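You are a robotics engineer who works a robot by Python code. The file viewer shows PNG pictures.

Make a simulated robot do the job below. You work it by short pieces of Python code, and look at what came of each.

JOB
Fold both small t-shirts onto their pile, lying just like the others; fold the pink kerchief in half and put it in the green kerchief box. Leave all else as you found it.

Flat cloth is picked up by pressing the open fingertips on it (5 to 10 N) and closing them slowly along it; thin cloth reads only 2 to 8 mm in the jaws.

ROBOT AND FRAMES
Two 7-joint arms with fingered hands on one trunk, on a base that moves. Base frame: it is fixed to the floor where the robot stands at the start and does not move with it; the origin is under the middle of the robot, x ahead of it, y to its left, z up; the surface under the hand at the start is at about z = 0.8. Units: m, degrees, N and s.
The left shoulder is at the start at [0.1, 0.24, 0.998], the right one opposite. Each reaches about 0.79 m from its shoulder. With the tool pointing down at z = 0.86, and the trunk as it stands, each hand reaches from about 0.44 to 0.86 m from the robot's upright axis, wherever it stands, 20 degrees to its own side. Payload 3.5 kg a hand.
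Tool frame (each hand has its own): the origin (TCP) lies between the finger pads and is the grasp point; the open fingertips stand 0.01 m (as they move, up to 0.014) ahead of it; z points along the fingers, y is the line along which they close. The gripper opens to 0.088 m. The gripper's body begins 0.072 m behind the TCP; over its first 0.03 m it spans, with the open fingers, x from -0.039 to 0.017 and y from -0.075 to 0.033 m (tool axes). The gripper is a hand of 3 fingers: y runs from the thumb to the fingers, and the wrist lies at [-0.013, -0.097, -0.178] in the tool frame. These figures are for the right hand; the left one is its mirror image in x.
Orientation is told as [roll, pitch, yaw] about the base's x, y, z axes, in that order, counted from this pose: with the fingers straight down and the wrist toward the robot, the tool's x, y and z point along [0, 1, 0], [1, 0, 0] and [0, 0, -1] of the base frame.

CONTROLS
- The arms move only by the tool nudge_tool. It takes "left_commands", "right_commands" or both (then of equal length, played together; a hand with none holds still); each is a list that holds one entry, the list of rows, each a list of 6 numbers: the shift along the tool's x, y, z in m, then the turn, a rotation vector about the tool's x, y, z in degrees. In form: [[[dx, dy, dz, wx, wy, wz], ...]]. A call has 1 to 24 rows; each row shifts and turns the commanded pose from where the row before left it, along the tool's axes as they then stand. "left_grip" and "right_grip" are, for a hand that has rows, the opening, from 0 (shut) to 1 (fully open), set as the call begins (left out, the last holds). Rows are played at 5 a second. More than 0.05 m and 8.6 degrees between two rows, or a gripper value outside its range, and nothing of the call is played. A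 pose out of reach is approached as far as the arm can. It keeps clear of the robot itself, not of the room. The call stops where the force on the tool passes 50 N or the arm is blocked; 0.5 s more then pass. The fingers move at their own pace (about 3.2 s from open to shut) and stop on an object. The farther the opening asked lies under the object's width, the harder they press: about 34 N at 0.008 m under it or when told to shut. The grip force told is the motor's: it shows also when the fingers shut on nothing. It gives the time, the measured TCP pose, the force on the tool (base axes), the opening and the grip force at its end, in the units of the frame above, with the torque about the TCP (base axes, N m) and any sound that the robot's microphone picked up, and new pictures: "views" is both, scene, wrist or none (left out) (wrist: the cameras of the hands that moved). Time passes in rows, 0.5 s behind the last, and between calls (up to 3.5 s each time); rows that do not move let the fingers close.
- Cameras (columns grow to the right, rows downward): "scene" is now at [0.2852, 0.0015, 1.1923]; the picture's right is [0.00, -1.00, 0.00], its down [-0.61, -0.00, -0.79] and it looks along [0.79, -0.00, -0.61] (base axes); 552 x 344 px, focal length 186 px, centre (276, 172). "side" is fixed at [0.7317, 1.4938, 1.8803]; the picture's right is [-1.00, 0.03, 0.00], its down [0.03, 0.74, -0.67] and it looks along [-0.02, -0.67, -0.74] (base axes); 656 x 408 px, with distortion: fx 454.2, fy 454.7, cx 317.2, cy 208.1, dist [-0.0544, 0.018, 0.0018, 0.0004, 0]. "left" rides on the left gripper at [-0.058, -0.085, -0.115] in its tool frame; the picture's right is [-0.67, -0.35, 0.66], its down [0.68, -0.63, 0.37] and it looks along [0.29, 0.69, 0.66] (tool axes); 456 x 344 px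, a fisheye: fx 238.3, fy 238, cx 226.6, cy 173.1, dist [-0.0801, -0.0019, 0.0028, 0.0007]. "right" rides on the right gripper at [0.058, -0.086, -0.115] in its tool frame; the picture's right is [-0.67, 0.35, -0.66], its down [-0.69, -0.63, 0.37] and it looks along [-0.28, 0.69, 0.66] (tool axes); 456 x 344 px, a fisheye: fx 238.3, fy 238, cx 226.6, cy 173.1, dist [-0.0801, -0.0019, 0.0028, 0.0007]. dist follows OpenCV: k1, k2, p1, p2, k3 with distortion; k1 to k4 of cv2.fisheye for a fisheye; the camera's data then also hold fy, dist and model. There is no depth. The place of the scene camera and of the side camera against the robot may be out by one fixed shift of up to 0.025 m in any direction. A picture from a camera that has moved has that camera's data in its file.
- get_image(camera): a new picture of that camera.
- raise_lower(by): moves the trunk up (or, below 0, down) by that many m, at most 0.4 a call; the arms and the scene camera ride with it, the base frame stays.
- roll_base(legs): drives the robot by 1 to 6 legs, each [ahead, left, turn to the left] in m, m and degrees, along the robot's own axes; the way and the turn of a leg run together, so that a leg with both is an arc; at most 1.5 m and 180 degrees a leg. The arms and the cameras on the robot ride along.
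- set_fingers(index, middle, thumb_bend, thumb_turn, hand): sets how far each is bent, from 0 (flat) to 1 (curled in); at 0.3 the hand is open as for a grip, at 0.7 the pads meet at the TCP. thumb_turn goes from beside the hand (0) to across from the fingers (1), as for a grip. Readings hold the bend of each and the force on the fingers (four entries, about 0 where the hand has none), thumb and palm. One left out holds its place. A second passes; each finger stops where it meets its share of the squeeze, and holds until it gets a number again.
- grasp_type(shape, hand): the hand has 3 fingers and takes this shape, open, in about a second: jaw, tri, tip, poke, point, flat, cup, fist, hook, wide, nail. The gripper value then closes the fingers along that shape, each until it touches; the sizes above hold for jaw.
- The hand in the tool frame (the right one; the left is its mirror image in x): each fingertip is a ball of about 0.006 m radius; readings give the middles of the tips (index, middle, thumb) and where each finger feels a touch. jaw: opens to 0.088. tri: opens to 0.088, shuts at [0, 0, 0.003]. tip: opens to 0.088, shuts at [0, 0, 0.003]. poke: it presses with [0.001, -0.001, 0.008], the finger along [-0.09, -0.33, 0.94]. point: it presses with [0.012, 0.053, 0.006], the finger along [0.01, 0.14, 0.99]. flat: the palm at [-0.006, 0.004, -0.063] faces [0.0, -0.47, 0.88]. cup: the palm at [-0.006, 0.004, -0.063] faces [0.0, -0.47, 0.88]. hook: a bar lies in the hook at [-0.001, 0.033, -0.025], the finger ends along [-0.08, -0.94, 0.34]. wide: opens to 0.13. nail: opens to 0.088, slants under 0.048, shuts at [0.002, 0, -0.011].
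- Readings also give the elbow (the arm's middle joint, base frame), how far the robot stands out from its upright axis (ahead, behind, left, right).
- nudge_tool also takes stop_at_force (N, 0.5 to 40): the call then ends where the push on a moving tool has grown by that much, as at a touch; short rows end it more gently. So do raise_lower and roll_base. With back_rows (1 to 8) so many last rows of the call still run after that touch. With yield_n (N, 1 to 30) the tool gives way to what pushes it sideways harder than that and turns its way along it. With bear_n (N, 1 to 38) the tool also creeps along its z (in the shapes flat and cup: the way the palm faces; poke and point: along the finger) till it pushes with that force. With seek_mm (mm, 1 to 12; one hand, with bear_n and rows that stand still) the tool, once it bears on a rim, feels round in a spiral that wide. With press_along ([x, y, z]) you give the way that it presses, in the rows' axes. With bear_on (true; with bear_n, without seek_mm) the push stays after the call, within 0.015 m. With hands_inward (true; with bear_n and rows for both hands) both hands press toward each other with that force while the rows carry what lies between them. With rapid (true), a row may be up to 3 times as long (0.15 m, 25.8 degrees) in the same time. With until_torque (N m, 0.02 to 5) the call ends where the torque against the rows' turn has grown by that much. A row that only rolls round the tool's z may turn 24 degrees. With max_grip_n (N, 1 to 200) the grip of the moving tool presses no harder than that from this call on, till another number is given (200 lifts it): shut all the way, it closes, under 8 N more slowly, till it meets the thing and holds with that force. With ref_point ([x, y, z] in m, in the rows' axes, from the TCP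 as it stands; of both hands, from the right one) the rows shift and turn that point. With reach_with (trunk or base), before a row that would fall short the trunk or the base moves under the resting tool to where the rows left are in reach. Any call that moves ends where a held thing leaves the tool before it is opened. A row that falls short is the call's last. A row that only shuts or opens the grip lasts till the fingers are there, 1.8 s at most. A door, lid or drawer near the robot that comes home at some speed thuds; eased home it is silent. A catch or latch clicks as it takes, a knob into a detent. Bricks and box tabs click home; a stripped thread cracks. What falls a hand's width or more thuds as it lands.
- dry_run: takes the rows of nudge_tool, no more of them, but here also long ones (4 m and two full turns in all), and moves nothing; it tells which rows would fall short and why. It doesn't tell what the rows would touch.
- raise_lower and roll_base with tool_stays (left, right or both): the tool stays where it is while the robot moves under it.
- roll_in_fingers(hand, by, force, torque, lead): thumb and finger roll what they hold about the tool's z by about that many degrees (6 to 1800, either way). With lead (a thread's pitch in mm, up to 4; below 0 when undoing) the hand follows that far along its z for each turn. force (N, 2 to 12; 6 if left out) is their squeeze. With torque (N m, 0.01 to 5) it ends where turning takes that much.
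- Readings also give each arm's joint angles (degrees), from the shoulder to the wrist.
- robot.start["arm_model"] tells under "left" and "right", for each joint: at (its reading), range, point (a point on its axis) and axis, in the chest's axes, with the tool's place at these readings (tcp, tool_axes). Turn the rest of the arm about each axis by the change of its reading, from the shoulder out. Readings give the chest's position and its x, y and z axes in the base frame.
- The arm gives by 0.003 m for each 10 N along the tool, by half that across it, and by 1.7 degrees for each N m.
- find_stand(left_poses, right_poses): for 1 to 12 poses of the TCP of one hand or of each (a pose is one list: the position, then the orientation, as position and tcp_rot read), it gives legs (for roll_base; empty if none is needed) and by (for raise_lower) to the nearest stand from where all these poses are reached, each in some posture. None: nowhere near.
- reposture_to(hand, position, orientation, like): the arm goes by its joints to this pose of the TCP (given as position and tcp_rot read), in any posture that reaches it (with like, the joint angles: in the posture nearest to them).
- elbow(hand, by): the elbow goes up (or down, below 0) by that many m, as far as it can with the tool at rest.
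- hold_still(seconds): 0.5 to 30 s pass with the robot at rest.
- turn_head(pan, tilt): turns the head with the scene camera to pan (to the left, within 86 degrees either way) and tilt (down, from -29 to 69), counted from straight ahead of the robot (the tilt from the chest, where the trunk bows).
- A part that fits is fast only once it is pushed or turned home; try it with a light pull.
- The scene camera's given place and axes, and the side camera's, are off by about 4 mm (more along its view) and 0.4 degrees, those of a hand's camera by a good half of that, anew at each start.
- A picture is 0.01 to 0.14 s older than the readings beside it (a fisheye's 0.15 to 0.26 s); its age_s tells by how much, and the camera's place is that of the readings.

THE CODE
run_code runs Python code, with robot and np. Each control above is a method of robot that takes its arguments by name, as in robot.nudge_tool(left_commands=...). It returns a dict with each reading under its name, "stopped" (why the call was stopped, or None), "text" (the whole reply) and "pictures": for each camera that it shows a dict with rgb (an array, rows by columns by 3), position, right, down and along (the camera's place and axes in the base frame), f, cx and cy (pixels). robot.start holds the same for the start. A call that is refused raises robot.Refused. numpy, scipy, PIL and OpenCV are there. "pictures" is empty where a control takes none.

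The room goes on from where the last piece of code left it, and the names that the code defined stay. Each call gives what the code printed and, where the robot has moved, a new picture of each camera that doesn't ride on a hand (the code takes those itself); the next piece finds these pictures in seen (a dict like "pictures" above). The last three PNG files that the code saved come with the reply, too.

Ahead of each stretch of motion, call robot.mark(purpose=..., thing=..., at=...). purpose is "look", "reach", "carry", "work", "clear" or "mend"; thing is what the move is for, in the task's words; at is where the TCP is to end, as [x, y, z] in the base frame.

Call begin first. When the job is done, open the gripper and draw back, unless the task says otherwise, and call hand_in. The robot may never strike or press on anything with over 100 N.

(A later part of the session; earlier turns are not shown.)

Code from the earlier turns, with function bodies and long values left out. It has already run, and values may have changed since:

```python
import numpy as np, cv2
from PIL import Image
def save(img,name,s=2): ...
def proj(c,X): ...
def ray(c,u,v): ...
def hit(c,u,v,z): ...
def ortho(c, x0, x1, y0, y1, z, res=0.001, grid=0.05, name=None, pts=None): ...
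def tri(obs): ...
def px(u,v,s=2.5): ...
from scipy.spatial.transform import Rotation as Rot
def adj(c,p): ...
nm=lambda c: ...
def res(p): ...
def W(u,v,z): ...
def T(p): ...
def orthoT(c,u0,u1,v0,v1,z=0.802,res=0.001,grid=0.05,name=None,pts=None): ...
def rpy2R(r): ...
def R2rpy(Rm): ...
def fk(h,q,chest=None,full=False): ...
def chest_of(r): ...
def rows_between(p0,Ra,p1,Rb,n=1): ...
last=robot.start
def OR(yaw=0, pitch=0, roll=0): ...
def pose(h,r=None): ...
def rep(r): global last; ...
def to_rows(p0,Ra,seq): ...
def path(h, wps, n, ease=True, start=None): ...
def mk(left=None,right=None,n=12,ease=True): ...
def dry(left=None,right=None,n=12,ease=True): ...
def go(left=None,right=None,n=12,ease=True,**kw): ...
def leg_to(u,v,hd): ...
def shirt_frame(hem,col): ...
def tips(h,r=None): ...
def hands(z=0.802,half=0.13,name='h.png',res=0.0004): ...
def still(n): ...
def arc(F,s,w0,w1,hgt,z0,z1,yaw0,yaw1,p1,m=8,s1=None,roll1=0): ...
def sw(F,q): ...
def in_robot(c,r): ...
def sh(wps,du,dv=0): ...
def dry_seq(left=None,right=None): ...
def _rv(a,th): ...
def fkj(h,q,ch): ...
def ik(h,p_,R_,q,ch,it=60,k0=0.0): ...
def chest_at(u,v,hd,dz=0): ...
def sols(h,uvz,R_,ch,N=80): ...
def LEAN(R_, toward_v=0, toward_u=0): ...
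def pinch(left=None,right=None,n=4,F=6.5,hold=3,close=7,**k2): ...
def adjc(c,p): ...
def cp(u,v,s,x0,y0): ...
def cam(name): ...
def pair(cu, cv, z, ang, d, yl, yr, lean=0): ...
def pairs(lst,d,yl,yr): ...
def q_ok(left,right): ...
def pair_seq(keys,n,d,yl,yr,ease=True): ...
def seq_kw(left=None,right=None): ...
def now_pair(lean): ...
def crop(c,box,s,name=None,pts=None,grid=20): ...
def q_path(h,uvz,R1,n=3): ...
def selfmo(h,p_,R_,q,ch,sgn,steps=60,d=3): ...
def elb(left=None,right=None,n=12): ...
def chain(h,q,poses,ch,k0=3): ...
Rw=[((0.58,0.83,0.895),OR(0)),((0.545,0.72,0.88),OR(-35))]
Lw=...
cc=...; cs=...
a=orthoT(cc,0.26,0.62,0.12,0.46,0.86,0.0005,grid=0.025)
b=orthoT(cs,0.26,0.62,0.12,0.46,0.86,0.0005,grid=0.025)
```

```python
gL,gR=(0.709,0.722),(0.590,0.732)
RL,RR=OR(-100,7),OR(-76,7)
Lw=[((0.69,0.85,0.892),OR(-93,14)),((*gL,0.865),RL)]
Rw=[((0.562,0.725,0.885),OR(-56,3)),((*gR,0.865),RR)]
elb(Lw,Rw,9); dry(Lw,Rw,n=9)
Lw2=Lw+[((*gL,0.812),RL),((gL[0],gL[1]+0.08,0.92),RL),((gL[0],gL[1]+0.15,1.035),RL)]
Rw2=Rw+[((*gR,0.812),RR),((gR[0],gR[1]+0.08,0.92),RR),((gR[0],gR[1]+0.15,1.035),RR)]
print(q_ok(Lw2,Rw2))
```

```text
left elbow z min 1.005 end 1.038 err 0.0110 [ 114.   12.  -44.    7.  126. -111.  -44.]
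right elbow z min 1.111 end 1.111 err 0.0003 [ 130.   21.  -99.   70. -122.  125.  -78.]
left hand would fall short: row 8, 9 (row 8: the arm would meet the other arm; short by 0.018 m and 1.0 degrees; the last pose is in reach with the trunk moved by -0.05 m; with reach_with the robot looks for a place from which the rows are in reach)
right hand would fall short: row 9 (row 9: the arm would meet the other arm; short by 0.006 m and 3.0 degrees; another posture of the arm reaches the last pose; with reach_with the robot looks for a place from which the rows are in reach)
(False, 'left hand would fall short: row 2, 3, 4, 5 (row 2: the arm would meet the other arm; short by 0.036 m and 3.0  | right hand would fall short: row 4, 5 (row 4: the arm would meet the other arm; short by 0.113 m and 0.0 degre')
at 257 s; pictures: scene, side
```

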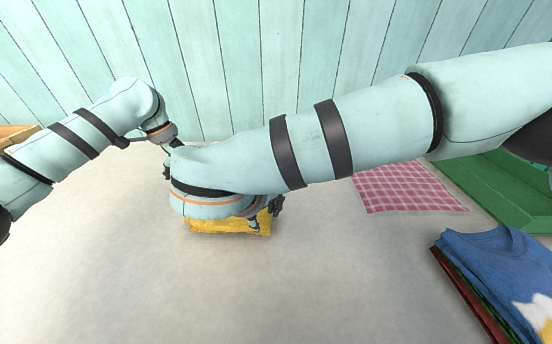

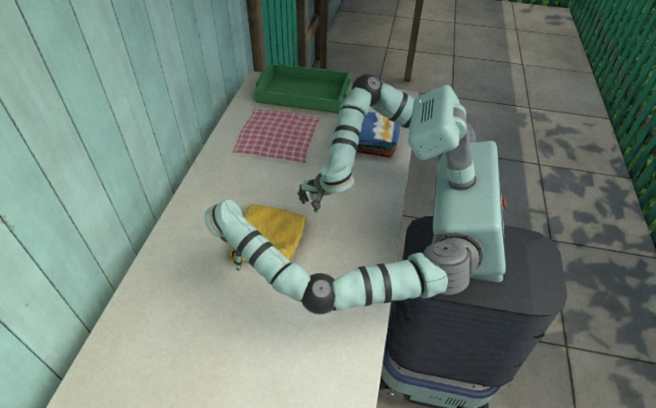

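```python
def base_now():
    x,y,hd=last['robot x, y, heading']; b=T(np.array([x,y,0])); return b[0],b[1],hd+15
def rel(wps,b):
    # targets for a stand b=(u,v,hd), expressed as they would be from the present stand
    u0,v0,h0=base_now(); Rz=Rot.from_euler('z',h0-b[2],degrees=True).as_matrix(); o=[]
    for w in wps:
        d=Rz@np.array([w[0][0]-b[0],w[0][1]-b[1],0]); o.append(((u0+d[0],v0+d[1],w[0][2]),Rz@w[1]))
    return o
def test(b,L,R,n=3):
    L=rel(L,b); R=rel(R,b)
    return q_ok(q_path('left',*L[0],n)+L[1:],q_path('right',*R[0],n)+R[1:])
for b in [(0.025,0.60,0),(0.025,0.66,0),(0.025,0.72,0),(0.025,0.80,0),(0.0,0.80,-10),(-0.01,0.85,-15),(-0.01,0.75,-15)]:
    for yl,yr,pl_,pr_ in[(-100,-76,7,7),(-96,-66,3,3),(-90,-58,0,0)]:
        L=[((*gL,0.865),OR(yl,pl_)),((*gL,0.812),OR(yl,pl_))]; R=[((*gR,0.865),OR(yr,pr_)),((*gR,0.812),OR(yr,pr_))]
        ok,t=test(b,L,R); print(b,yl,yr,ok,'' if ok else t[:200])
```

```text
(0.025, 0.6, 0) -100 -76 False left hand would fall short: row 3 (row 3: the arm would meet the other arm; short by 0.01 m and 2.0 degrees; a | right hand would fall short: row 2, 3 (row 2: the arm would meet the robot's body; shor
(0.025, 0.6, 0) -96 -66 False right hand would fall short: row 2, 3, 4 (row 2: the arm would meet the robot's body; short by 0.004 m and 1.0
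(0.025, 0.6, 0) -90 -58 False right hand would fall short: row 3, 4 (row 3: the arm would meet the robot's body; short by 0.035 m and 6.0 de
(0.025, 0.66, 0) -100 -76 True 
(0.025, 0.66, 0) -96 -66 True 
(0.025, 0.66, 0) -90 -58 True 
(0.025, 0.72, 0) -100 -76 False left hand would fall short: row 3, 4 (row 3: the arm would meet the other arm; short by 0.033 m and 3.0 degree | right hand would fall short: row 3, 4 (row 3: the arm would meet the other arm; short b
(0.025, 0.72, 0) -96 -66 False left hand would fall short: row 3, 4 (row 3: the arm would meet the other arm; short by 0.009 m and 1.0 degree
(0.025, 0.72, 0) -90 -58 True 
(0.025, 0.8, 0) -100 -76 False left hand would fall short: row 3, 4 (row 3: the arm is stretched; short by 0.077 m and 5.0 degrees; no clear 
(0.025, 0.8, 0) -96 -66 False left hand would fall short: row 3, 4 (row 3: the arm is stretched; short by 0.057 m and 3.0 degrees; no clear 
(0.025, 0.8, 0) -90 -58 False left hand would fall short: row 3, 4 (row 3: the arm is stretched; short by 0.029 m and 2.0 degrees; the last 
(0.0, 0.8, -10) -100 -76 False left hand would fall short: row 3, 4 (row 3: the arm would meet the other arm; short by 0.028 m and 2.0 degree | right hand would fall short: row 3, 4 (row 3: the arm would meet the other arm; short b
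(0.0, 0.8, -10) -96 -66 False left hand would fall short: row 3, 4 (row 3: the arm would meet the other arm; short by 0.013 m and 1.0 degree | right hand would fall short: row 3, 4 (row 3: the arm would meet the other arm; short b
(0.0, 0.8, -10) -90 -58 True 
(-0.01, 0.85, -15) -100 -76 False left hand would fall short: row 3, 4 (row 3: the arm is stretched; short by 0.038 m and 3.0 degrees; the last 
(-0.01, 0.85, -15) -96 -66 False left hand would fall short: row 3, 4 (row 3: the arm is stretched; short by 0.019 m and 2.0 degrees; the last 
(-0.01, 0.85, -15) -90 -58 True 
(-0.01, 0.75, -15) -100 -76 False right hand would fall short: row 3, 4 (row 3: the arm would meet the robot's body; short by 0.034 m and 7.0 de
(-0.01, 0.75, -15) -96 -66 False right hand would fall short: row 3, 4 (row 3: the arm would meet the robot's body; short by 0.034 m and 4.0 de
(-0.01, 0.75, -15) -90 -58 False right hand would fall short: row 3, 4 (row 3: the arm would meet the robot's body; short by 0.026 m and 1.0 de
at 257 s; pictures: scene, side
```

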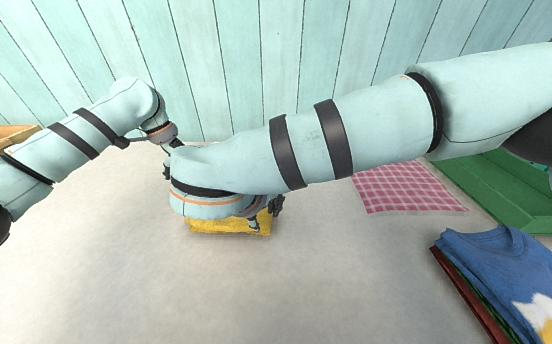

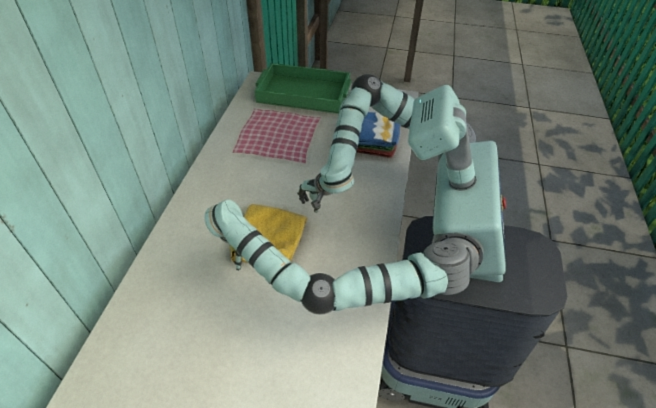

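```python
bb=(0.023,0.66,0)
RL,RR=OR(-100,6),OR(-74,6)
YL,YR,D=-5.2,20.8,0.1194
L=[((*gL,0.865),RL),((*gL,0.812),RL)]; R=[((*gR,0.865),RR),((*gR,0.812),RR)]
ks=[(0.645,0.735,0.92,-4,0),(0.635,0.745,1.03,2,0),(0.67,0.755,1.07,30,-8),(0.73,0.76,1.085,60,-16),(bb[0]+0.775,bb[1]+0.105,1.09,90,-24)]
l2,r2=pairs(ks,D,YL,YR)
ks3=[(0.595,0.275,1.06,90,-28),(0.55,0.274,1.03,90,-29),(0.45,0.274,0.98,90,-30),(0.372,0.274,0.905,90,-34),(0.343,0.274,0.888,90,-34)]
l3,r3=pairs(ks3,D,YL,YR)
l3=sh(l3,bb[0]+0.21,bb[1]-0.17); r3=sh(r3,bb[0]+0.21,bb[1]-0.17)
La,Ra=rel(L+l2+l3,bb),rel(R+r2+r3,bb)
dry_seq(q_path('left',*La[0],3)+La[1:],q_path('right',*Ra[0],3)+Ra[1:])
```

```text
left hand would fall short: row 3 (row 3: the arm would meet the other arm; short by 0.02 m and 2.0 degrees; another posture of the arm reaches the last pose; with reach_with the robot looks for a place from which the rows are in reach)
right hand would fall short: row 3 (row 3: the arm would meet the other arm; short by 0.008 m and 4.0 degrees; another posture of the arm reaches the last pose; with reach_with the robot looks for a place from which the rows are in reach)
at 257 s; pictures: scene, side
```

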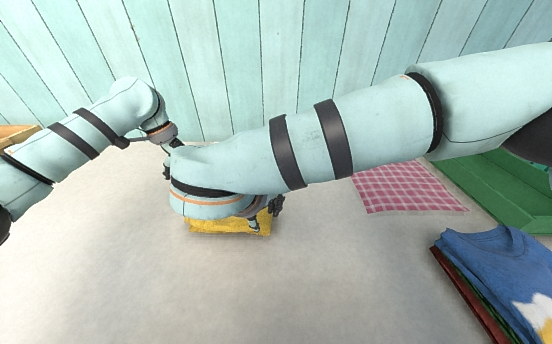

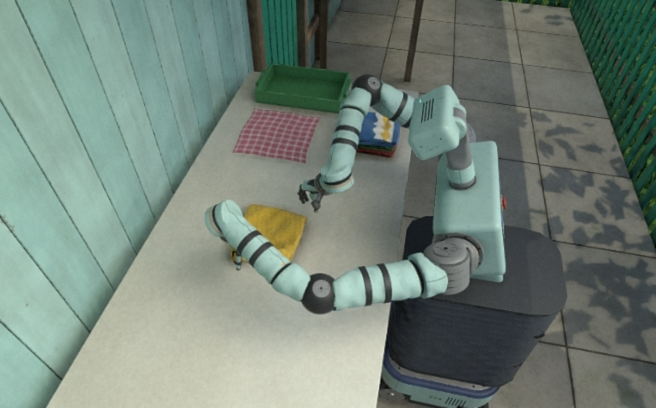

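```python
robot.mark(purpose='reach',thing='yellow t-shirt',at=[float(x) for x in W(0.71,0.722,0.812)])
r=rep(robot.roll_base(legs=[leg_to(0.022,0.662,0)]))
gL,gR=(0.710,0.722),(0.586,0.732)
for yl,yr in[(-99,-71),(-97,-68),(-95,-64)]:
    RL,RR=OR(yl,6),OR(yr,6)
    Lw=[((0.695,0.80,0.892),OR(-92,12)),((*gL,0.858),RL)]
    Rw=[((0.56,0.695,0.882),OR(-53,3)),((*gR,0.858),RR)]
    print(yl,yr); elb(Lw,Rw,8); dry(Lw,Rw,n=8)
    dry(Lw+[((*gL,0.812),RL)],Rw+[((*gR,0.812),RR)],n=12)
```

```text
t 258.8 stopped: None
  left uvz [0.6793 0.8874 0.8652] rpy [ -0.2  20.1 -88. ] F [-3.9, -0.8, -1.8] w 0.0604 gf 0.0 ff [0.1, 0.0, 0.1, 0.0, 0.1, 0.1] q [95.8, 51.8, -50.6, 61.4, 133.3, -117.6, -17.3] elb [0.43 1.02 1.  ]
  right uvz [0.5452 0.6615 0.8813] rpy [ -0.4   0.  -34.9] F [-1.0, 0.0, 1.0] w 0.0352 gf 0.1 ff [0.0, 0.1, 0.1, 0.0, 0.1, 0.0] q [135.7, 33.3, -97.4, 102.7, -130.6, 111.9, -87.1] elb [0.42 0.44 1.15]
  base uv [0.0202 0.6574] head -0.1 chest [0.098 0.659 1.004] [-0.096, 0.358]
  > stops so far: 2
-99 -71
left elbow z min 1.005 end 1.010 err 0.0001 [ 106.   24.  -47.   26.  132. -112.  -38.]
right elbow z min 1.096 end 1.096 err 0.0003 [ 131.   10. -100.   57. -122.  125.  -84.]
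every row is in reach
left hand would fall short: row 9 (row 9: the arm would meet the other arm; short by 0.008 m and 1.0 degrees; another posture of the arm reaches the last pose; with reach_with the robot looks for a place from which the rows are in reach)
right hand would fall short: row 9 (row 9: the arm would meet the other arm; short by 0.006 m and 2.0 degrees; another posture of the arm reaches the last pose; with reach_with the robot looks for a place from which the rows are in reach)
-97 -68
left elbow z min 1.005 end 1.006 err 0.0001 [ 105.   26.  -47.   30.  131. -110.  -35.]
right elbow z min 1.098 end 1.098 err 0.0002 [ 131.   10.  -99.   59. -123.  124.  -85.]
left hand would fall short: row 8 (row 8: the arm would meet the other arm; short by 0.008 m and 1.0 degrees; another posture of the arm reaches the last pose; with reach_with the robot looks for a place from which the rows are in reach)
every row is in reach
-95 -64
left elbow z min 1.003 end 1.003 err 0.0000 [ 104.   27.  -47.   33.  130. -109.  -33.]
right elbow z min 1.100 end 1.100 err 0.0003 [ 131.   12.  -99.   62. -123.  122.  -86.]
every row is in reach
every row is in reach
at 259 s; pictures: scene, side
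```

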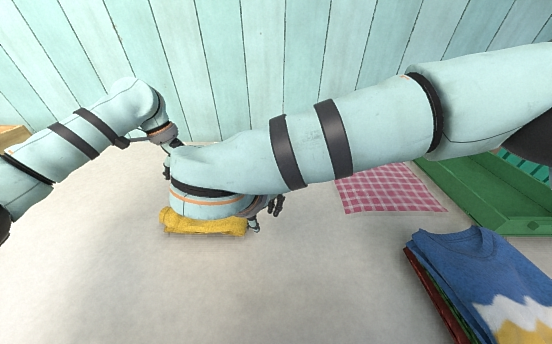

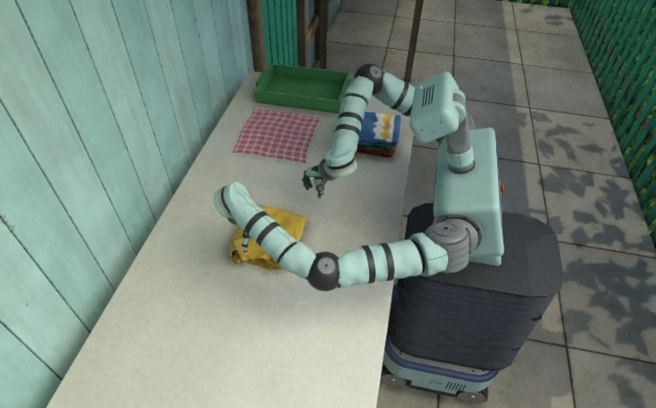

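```python
RL,RR=OR(-95,6),OR(-65,6)
Lw=[((0.688,0.85,0.89),OR(-90,14)),((0.70,0.775,0.886),OR(-93,9)),((*gL,0.858),RL)]
Rw=[((0.56,0.695,0.882),OR(-50,3)),((*gR,0.858),RR)]
if dry(Lw,Rw,n=8):
    r=go(Lw,Rw,n=8,left_grip=0.42,right_grip=0.44)
    cl,cr=hands(z=0.815,half=0.11,res=0.00035); cs=cam('side'); cc=cam('scene')
    a=orthoT(cr,0.48,0.82,0.62,1.02,0.825,0.0005,grid=0.025); b=orthoT(cs,0.48,0.82,0.62,1.02,0.825,0.0005,grid=0.025)
    Image.fromarray(np.hstack([a,b])).save('sc.png')
```

```text
every row is in reach
t 262.0 stopped: None
  left uvz [0.7112 0.7211 0.8581] rpy [ -0.2   6.  -95.2] F [-3.1, -0.8, 1.4] w 0.0367 gf 0.1 ff [0.0, 0.0, 0.0, 0.1, 0.1, 0.0] q [110.3, 30.8, -73.9, 33.9, 150.9, -98.6, -39.4] elb [0.46 0.9  1.03]
  right uvz [0.5858 0.7317 0.8583] rpy [  0.1   5.8 -65. ] F [-1.4, 0.2, 1.9] w 0.0376 gf 0.1 ff [0.0, 0.1, 0.1, 0.0, 0.0, 0.0] q [132.0, 12.0, -99.0, 62.9, -122.8, 122.3, -84.6] elb [0.42 0.54 1.1 ]
  base uv [0.0202 0.6575] head -0.1 chest [0.098 0.659 1.004] [-0.096, 0.358]
  > left joints allow a turn about the tool's z of: [0.0, -40.0]
  > right joints allow a turn about the tool's z of: [0.0, -120.0]
  > stops so far: 2
at 262 s; pictures: scene, side, h.png, o.png, sc.png
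```

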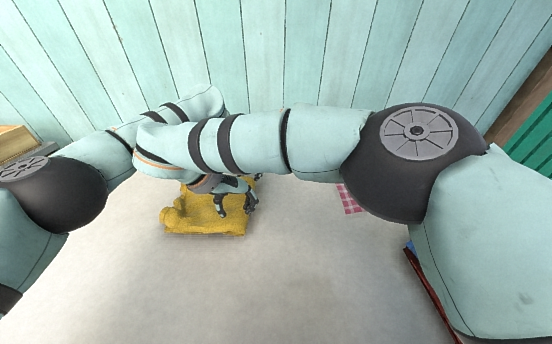

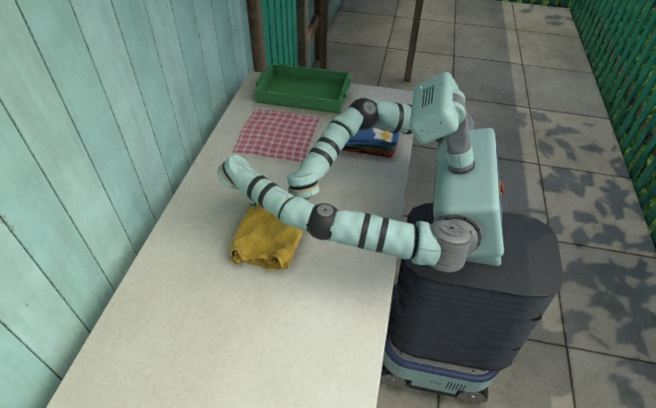

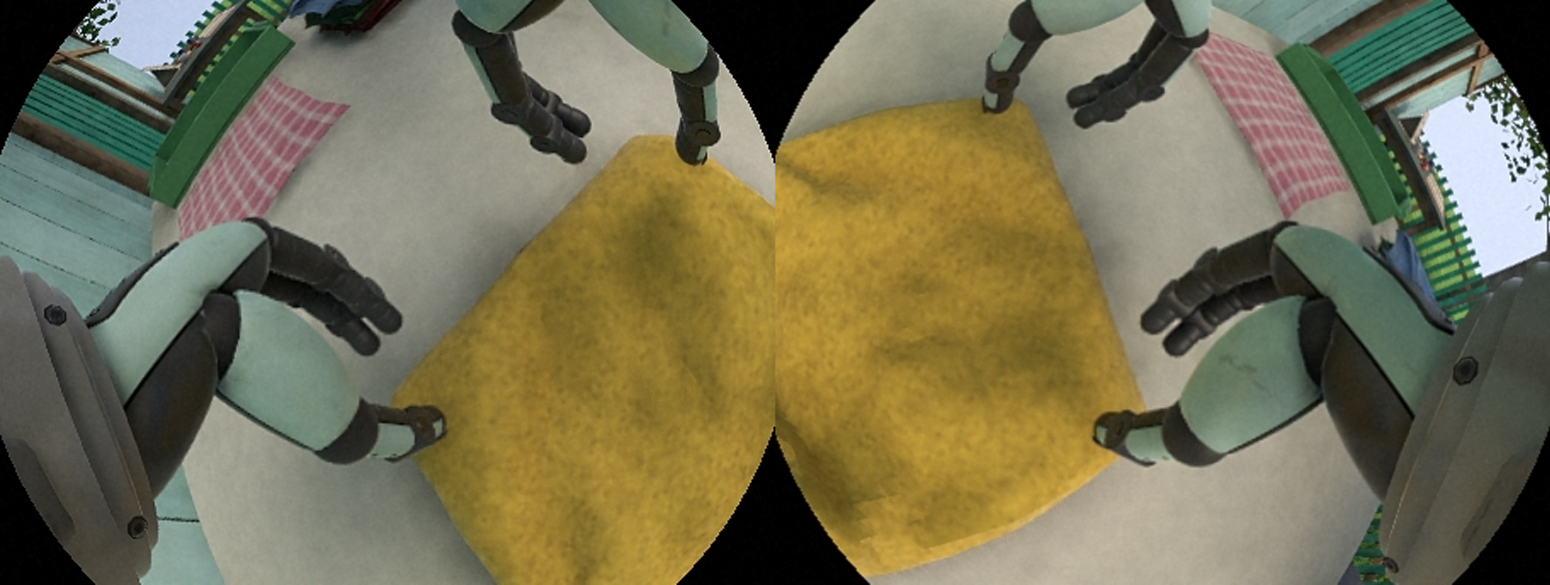

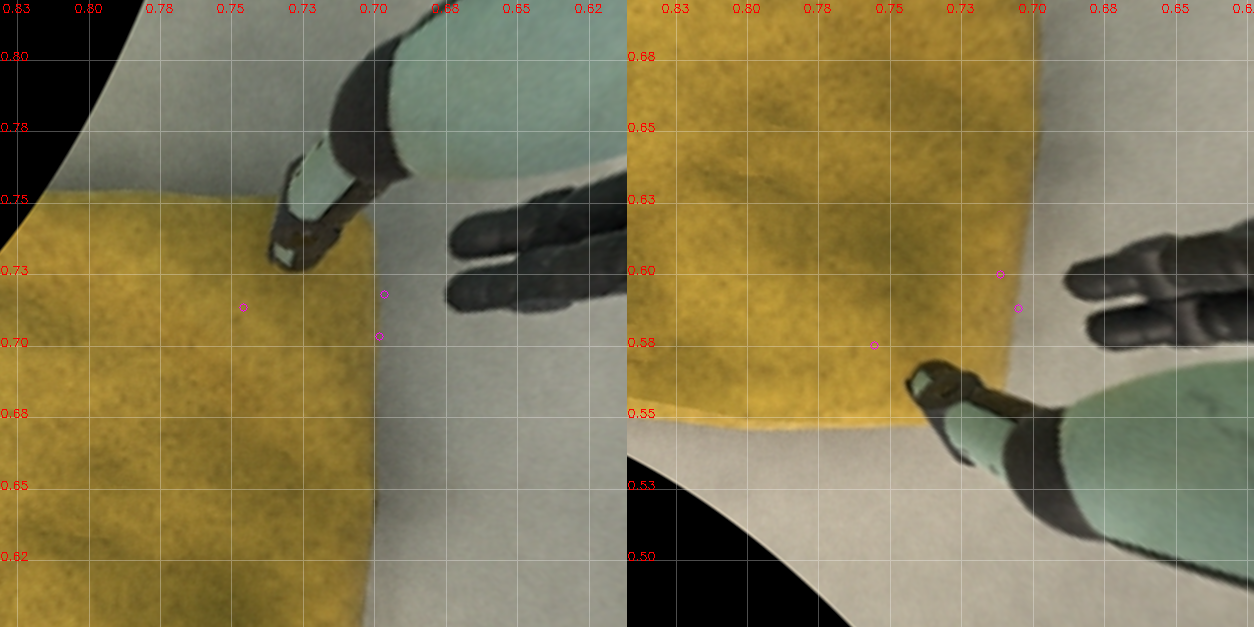

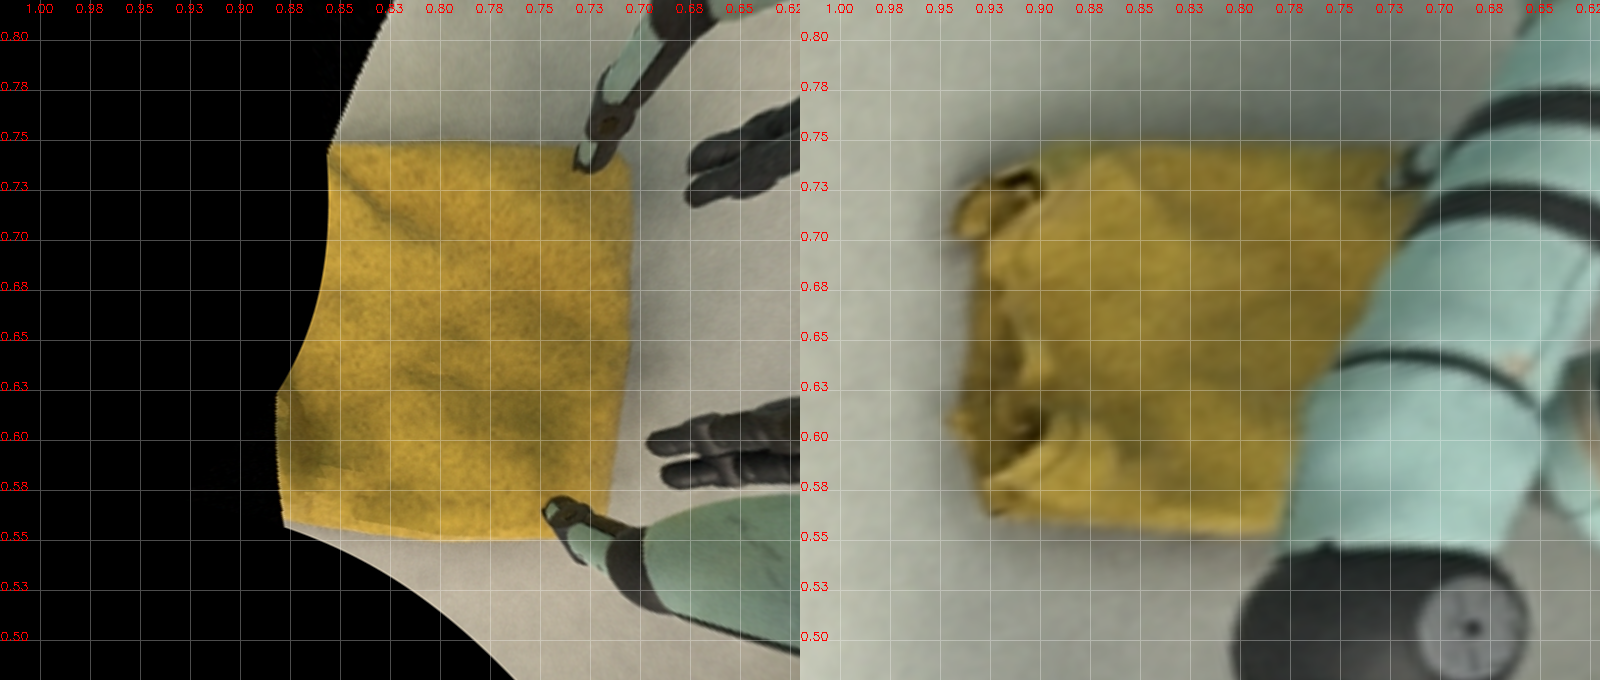

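```python
Lw=[((0.711,0.7165,0.84),RL),((0.711,0.7165,0.818),RL)]; Rw=[((0.586,0.721,0.84),RR),((0.586,0.721,0.818),RR)]
if dry(Lw,Rw,n=4):
    r=pinch(Lw,Rw,n=4,F=7,hold=4,close=8,max_grip_n=18)
    cl,cr=hands(z=0.815,half=0.11,res=0.00035)
    print(last['left_fingertips'],last['right_fingertips'])
```

```text
every row is in reach
t 263.9 stopped: None
  left uvz [0.7106 0.7172 0.8175] rpy [  0.2   6.  -95.1] F [-1.9, -1.4, 1.1] w 0.0369 gf 0.0 ff [0.1, 0.0, 0.1, 0.0, 0.1, 0.1] q [106.3, 30.4, -73.6, 36.3, 146.6, -92.9, -42.2] elb [0.46 0.9  1.01]
  right uvz [0.5864 0.7204 0.8263] rpy [ -0.2   6.3 -65. ] F [0.2, -0.1, 1.8] w 0.0378 gf 0.1 ff [0.0, 0.0, 0.0, 0.0, 0.0, 0.0] q [128.2, 13.5, -99.1, 66.3, -123.9, 119.0, -80.5] elb [0.43 0.53 1.09]
  base uv [0.0202 0.6575] head -0.1 chest [0.098 0.659 1.004] [-0.096, 0.358]
  > left joints allow a turn about the tool's z of: [0.0, -40.0]
  > right joints allow a turn about the tool's z of: [0.0, -120.0]
  > stops so far: 2
t 265.4 stopped: None
  left uvz [0.7112 0.7174 0.814 ] rpy [  0.2   6.1 -95.2] F [-1.7, -2.1, 2.0] w 0.0379 gf 0.0 ff [0.0, 0.1, 0.0, 0.0, 0.1, 0.1] q [106.0, 30.0, -73.5, 35.6, 146.5, -93.0, -42.7] elb [0.46 0.9  1.01]
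  right uvz [0.5862 0.7207 0.8226] rpy [ -0.2   6.3 -65. ] F [-1.1, 0.4, 1.5] w 0.0378 gf 0.1 ff [0.0, 0.0, 0.0, 0.0, 0.0, 0.0] q [127.8, 13.3, -99.2, 66.3, -124.0, 118.8, -80.2] elb [0.43 0.53 1.09]
  base uv [0.0202 0.6575] head -0.1 chest [0.098 0.659 1.004] [-0.096, 0.358]
  > left joints allow a turn about the tool's z of: [0.0, -40.0]
  > right joints allow a turn about the tool's z of: [0.0, -120.0]
  > stops so far: 2
left tips [[0.7033, 0.6945, 0.8085], [0.7181, 0.693, 0.8083], [0.7128, 0.7433, 0.8146]]
right tips [[0.6007, 0.7004, 0.817], [0.5887, 0.694, 0.816], [0.5756, 0.7444, 0.8222]]
t 269.7 stopped: None
  left uvz [0.7102 0.7174 0.8134] rpy [  0.3   6.2 -95.1] F [-1.8, -0.3, 6.4] w 0.0 gf 17.7 ff [0.0, 0.0, 0.0, 0.0, 0.1, 0.0] q [105.9, 29.8, -73.4, 35.4, 146.2, -92.9, -42.8] elb [0.46 0.9  1.01]
  right uvz [0.5853 0.721  0.8169] rpy [ -0.1   6.4 -65. ] F [0.7, -0.9, 7.0] w 0.0 gf 17.5 ff [0.1, 0.0, 0.1, 0.1, 0.2, 0.1] q [127.0, 12.9, -99.3, 66.1, -124.1, 118.1, -79.5] elb [0.43 0.53 1.08]
  base uv [0.0202 0.6575] head -0.1 chest [0.096 0.659 1.005] [-0.096, 0.358]
  > left joints allow a turn about the tool's z of: [0.0, -40.0]
  > right joints allow a turn about the tool's z of: [0.0, -120.0]
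  > stops so far: 2
[[-0.0047, -0.0003, 0.0023], [0.0098, -0.0012, 0.0025], [-0.0018, -0.0172, 0.0033]] [[0.0038, 0.0039, 0.0038], [-0.0125, 0.0019, 0.0054], [0.0004, -0.0116, 0.0042]]
at 271 s; pictures: scene, side, h.png, o.png
```

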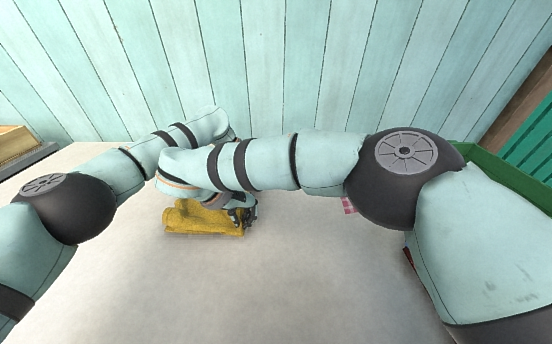

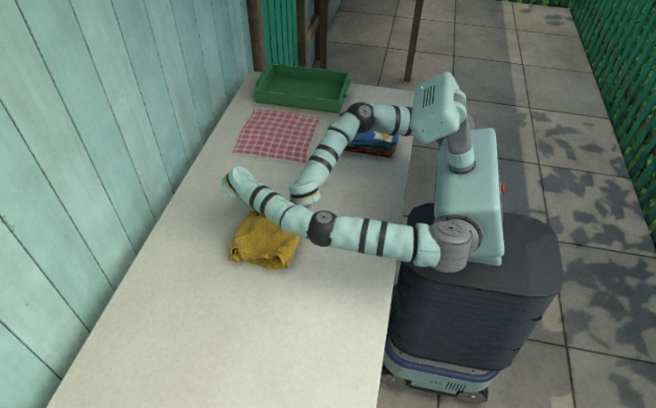

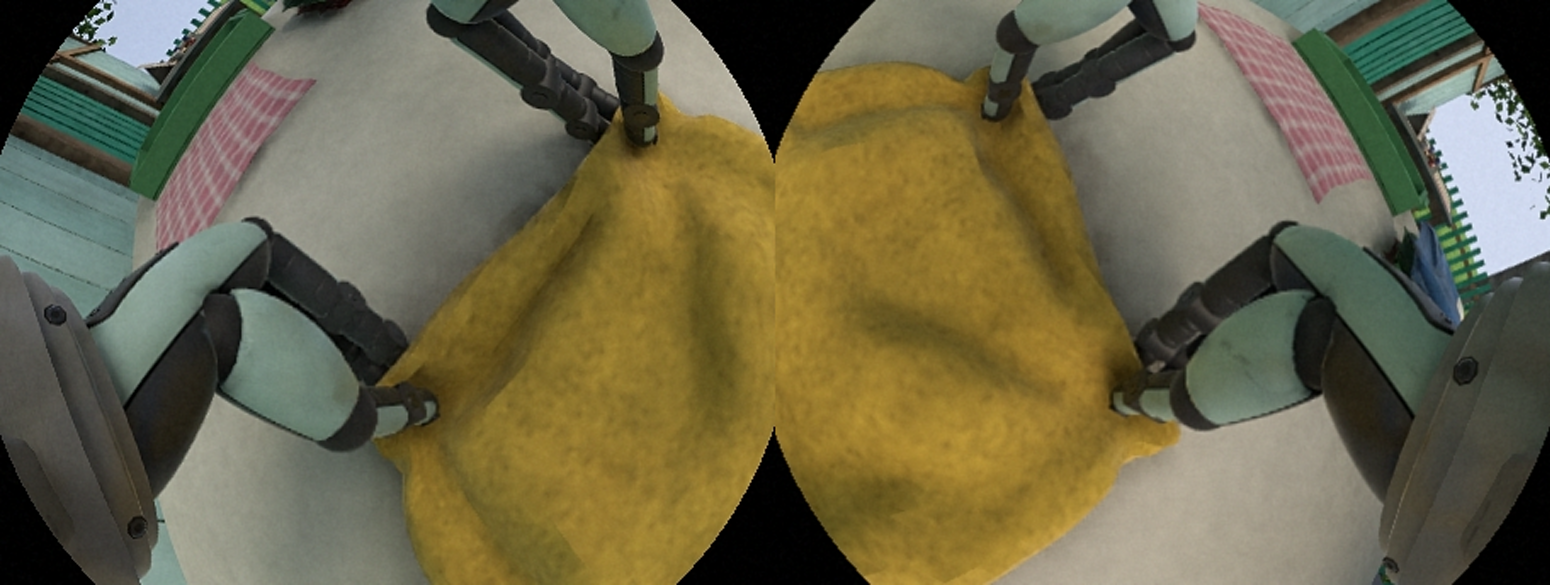

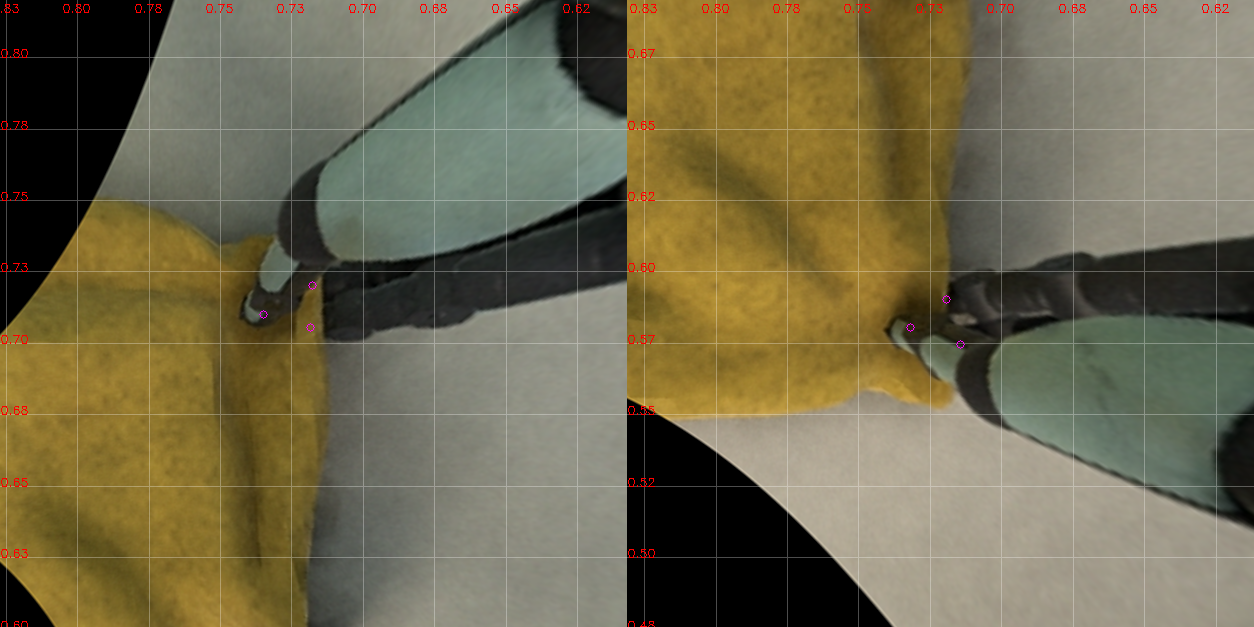

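```python
k0,D=now_pair(0); print(k0,D)
YL=-95.1-(k0[3]-90); YR=-65-(k0[3]-90); print(YL,YR)
bu,bv,_h=base_now()
ks=[k0,(0.645,0.728,0.92,-1.6,0),(0.635,0.74,1.035,4,0)]
l2,r2=pair_seq(ks,9,D,YL,YR)
# blend out the 6 degree pitch over the first rows
def blend(seq,h,m=4):
    Rn=pose(h)[1]; base=pair(*k0[:4],D,YL,YR,k0[4])[0 if h=='left' else 1][1]; dR=Rot.from_matrix(base.T@Rn).as_rotvec()
    return [(p,R_@Rot.from_rotvec(dR*max(0,1-(i+1)/m)).as_matrix()) for i,(p,R_) in enumerate(seq)]
l2,r2=blend(l2,'left'),blend(r2,'right')
if dry_seq(l2,r2):
    robot.mark(purpose='carry',thing='yellow t-shirt',at=[float(x) for x in W(0.343,0.335,0.885)])
    r=rep(robot.nudge_tool(**seq_kw(l2,r2)))
    cl,cr=hands(z=0.815,half=0.11,res=0.00035); cs=cam('side'); cc=cam('scene')
    crop(cs,(190,90,380,290),5,'si.png',grid=10)
    crop(cc,(130,90,330,270),5,'sc.png',grid=10)
    Image.open('h.png').save('h.png')
```

```text
(np.float64(0.6477892453037517), np.float64(0.7191651522208204), np.float64(0.81515), np.float64(-1.6509267374250298), 0) 0.12493890506963792
-3.44907326257497 26.650926737425024
right hand would fall short: row 4, 6, 8 (row 4: the arm would meet the robot's body; short by 0.03 m and 2.0 degrees; the last pose is in reach with the trunk moved by 0.15 m; with reach_with the robot looks for a place from which the rows are in reach)
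at 276 s; pictures: scene, side
```

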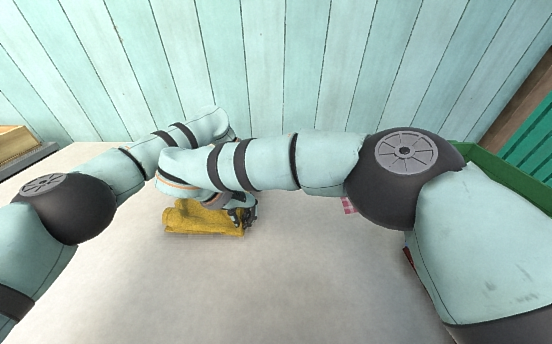

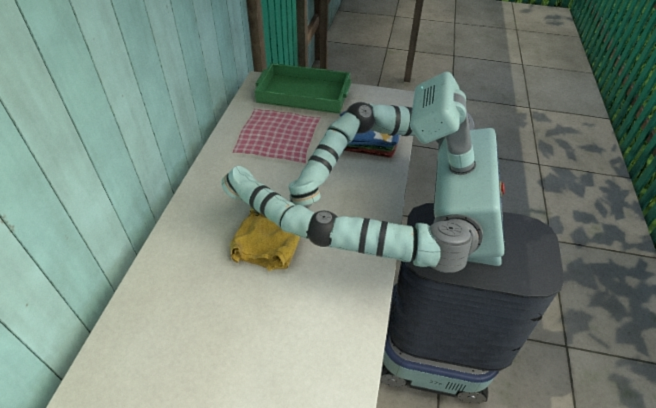

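```python
def mkseq(ks,n,m=12):
    l2,r2=pair_seq(ks,n,D,YL,YR); return blend(l2,'left',m),blend(r2,'right',m)
for ks in ([k0,(0.646,0.712,0.92,-1,0),(0.64,0.70,1.035,6,0)],[k0,(0.645,0.715,0.92,2,0),(0.645,0.71,1.035,14,-3)],[k0,(0.642,0.70,0.92,0,0),(0.635,0.68,1.035,8,0)]):
    l2,r2=mkseq(ks,9); print(ks[-1]); dry_seq(l2,r2)
```

```text
(0.64, 0.7, 1.035, 6, 0)
left hand would fall short: row 5 (row 5: the arm would meet the other arm; short by 0.011 m and 0.0 degrees; no clear posture reaches the last pose from here; it does with the base 0.1 m ahead and 0.0 to the left; it does with the tool turned by [-6.0, -29.0, -1.0] degrees about the base axes; with reach_with the robot looks for a place from which the rows are in reach)
right hand would fall short: row 4, 5 (row 4: the arm would meet the other arm; short by 0.005 m and 0.0 degrees; another posture of the arm reaches the last pose; with reach_with the robot looks for a place from which the rows are in reach)
(0.645, 0.71, 1.035, 14, -3)
every row is in reach
(0.635, 0.68, 1.035, 8, 0)
right hand would fall short: row 5, 6, 9 (row 5: the arm would meet the other arm; short by 0.015 m and 1.0 degrees; another posture of the arm reaches the last pose; with reach_with the robot looks for a place from which the rows are in reach)
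at 277 s; pictures: scene, side
```

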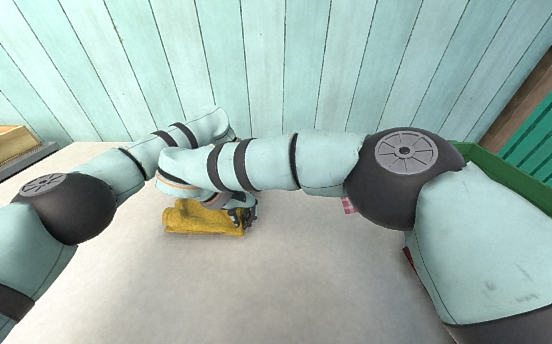

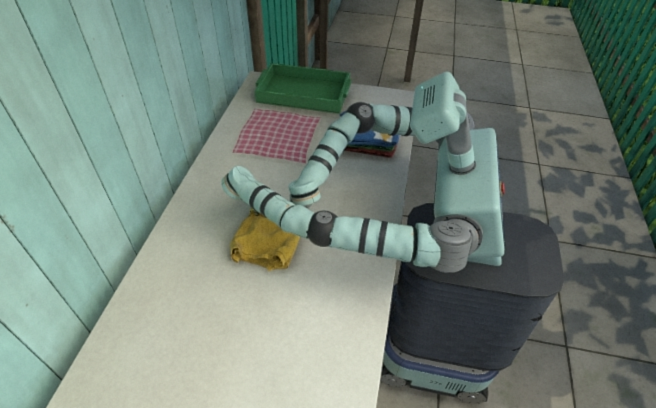

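```python
ks=[k0,(0.645,0.716,0.92,3.5,-1),(0.648,0.715,1.04,16,-4)]
l2,r2=mkseq(ks,9)
if dry_seq(l2,r2):
    robot.mark(purpose='carry',thing='yellow t-shirt',at=[float(x) for x in W(0.343,0.335,0.885)])
    r=rep(robot.nudge_tool(**seq_kw(l2,r2)))
    cl,cr=hands(z=0.815,half=0.11,res=0.00035); cs=cam('side'); cc=cam('scene')
    crop(cs,(190,90,380,290),5,'si.png',grid=10)
    crop(cc,(130,90,330,270),5,'sc.png',grid=10)
    Image.open('h.png').save('h.png')
```

```text
every row is in reach
left max step 0.032 3.3
right max step 0.032 3.3
t 279.5 stopped: None
  left uvz [0.7084 0.7339 1.0372] rpy [  0.3  -2.7 -77.3] F [-3.5, -1.2, -1.2] w 0.0 gf 18.2 ff [0.1, 0.0, 0.0, 0.0, 0.0, 0.0] q [119.0, 38.6, -54.1, 38.4, 143.2, -106.4, -11.2] elb [0.44 0.93 1.1 ]
  right uvz [0.5885 0.6992 1.0383] rpy [ -2.   -2.3 -47.3] F [0.6, 1.2, -0.7] w 0.0 gf 17.6 ff [0.1, 0.1, 0.0, 0.1, 0.0, 0.0] q [154.0, 20.0, -106.2, 63.4, -117.6, 125.9, -115.9] elb [0.36 0.52 1.22]
  base uv [0.0202 0.6575] head -0.1 chest [0.098 0.659 1.004] [-0.096, 0.358]
  > left joints allow a turn about the tool's z of: [0.0, -40.0]
  > right joints allow a turn about the tool's z of: [10.0, -90.0]
  > stops so far: 2
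at 282 s; pictures: scene, side, si.png, sc.png, h.png
```

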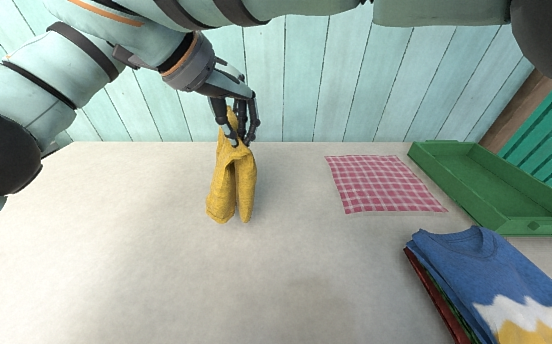

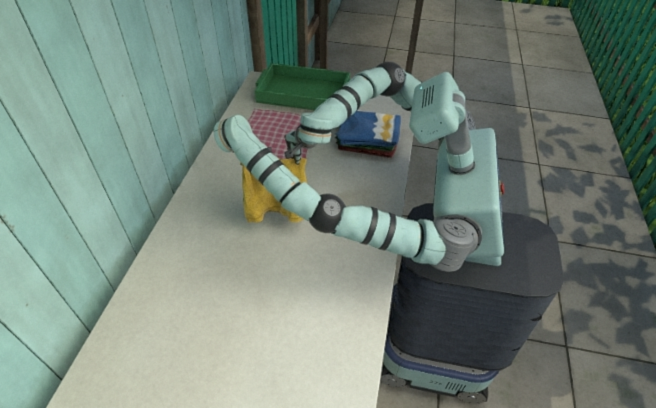

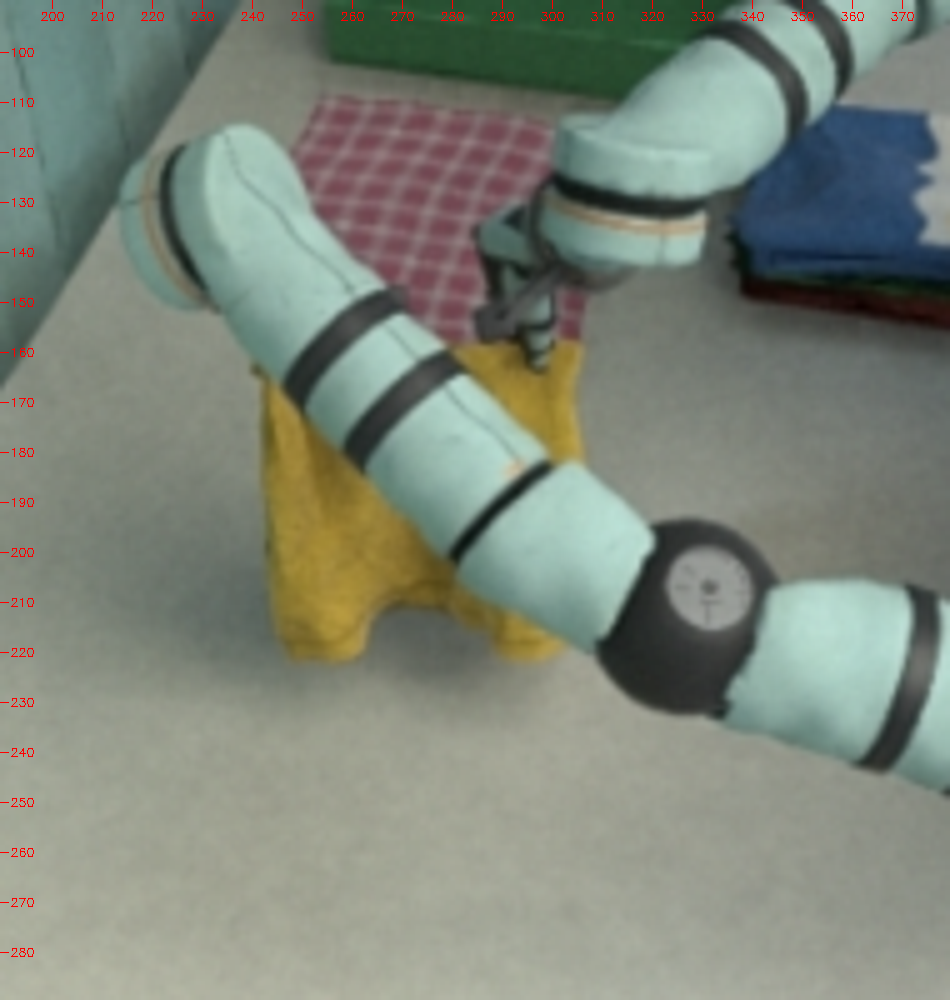

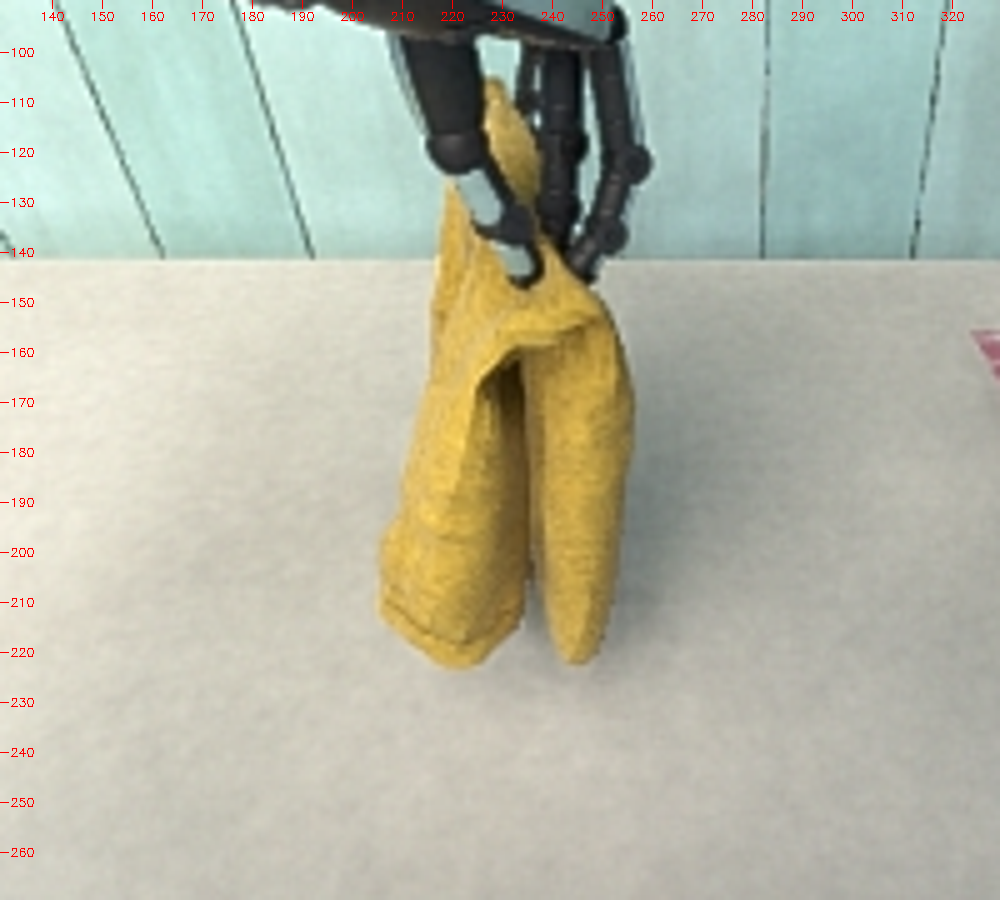

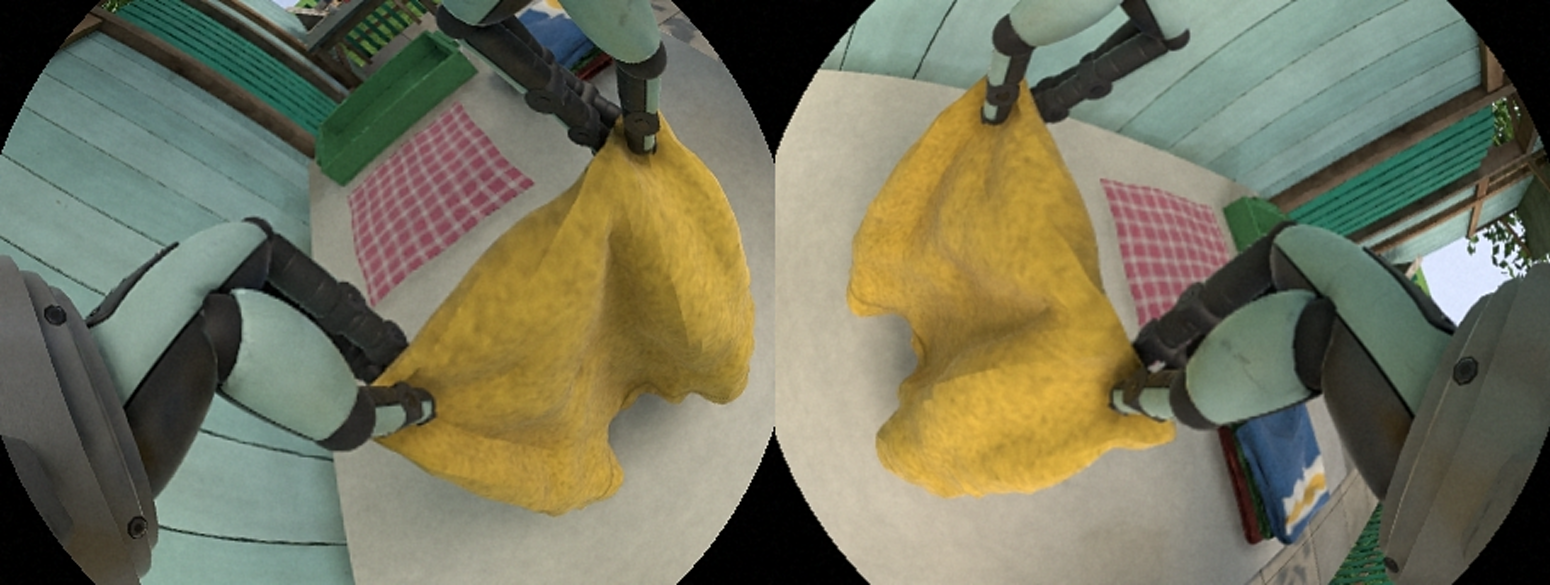

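```python
k0,D_=now_pair(-4)
ks=[k0,(0.675,0.735,1.075,35,-10),(0.735,0.752,1.095,63,-17),(bu+0.775,bv+0.105,1.105,90,-24)]
l2,r2=pair_seq(ks,14,D,YL,YR)
if dry_seq(l2,r2):
    r=rep(robot.nudge_tool(**seq_kw(l2,r2)))
    if not r['stopped']:
        r=rep(robot.roll_base(legs=[leg_to(-0.21,0.17,0)]))
    cl,cr=hands(z=0.86,half=0.15,res=0.0005); cs=cam('side'); cc=cam('scene')
    crop(cs,(270,30,430,190),6,'si.png',grid=10)
    crop(cc,(150,60,350,280),5,'sc.png',grid=10)
    Image.open('h.png').save('h.png')
```

```text
right hand would fall short: row 14 (row 14: joint 7 at its end (1 is at the shoulder); short by 0.01 m and 3.0 degrees; another posture of the arm reaches the last pose; with reach_with the robot looks for a place from which the rows are in reach)
at 282 s; pictures: scene, side
```

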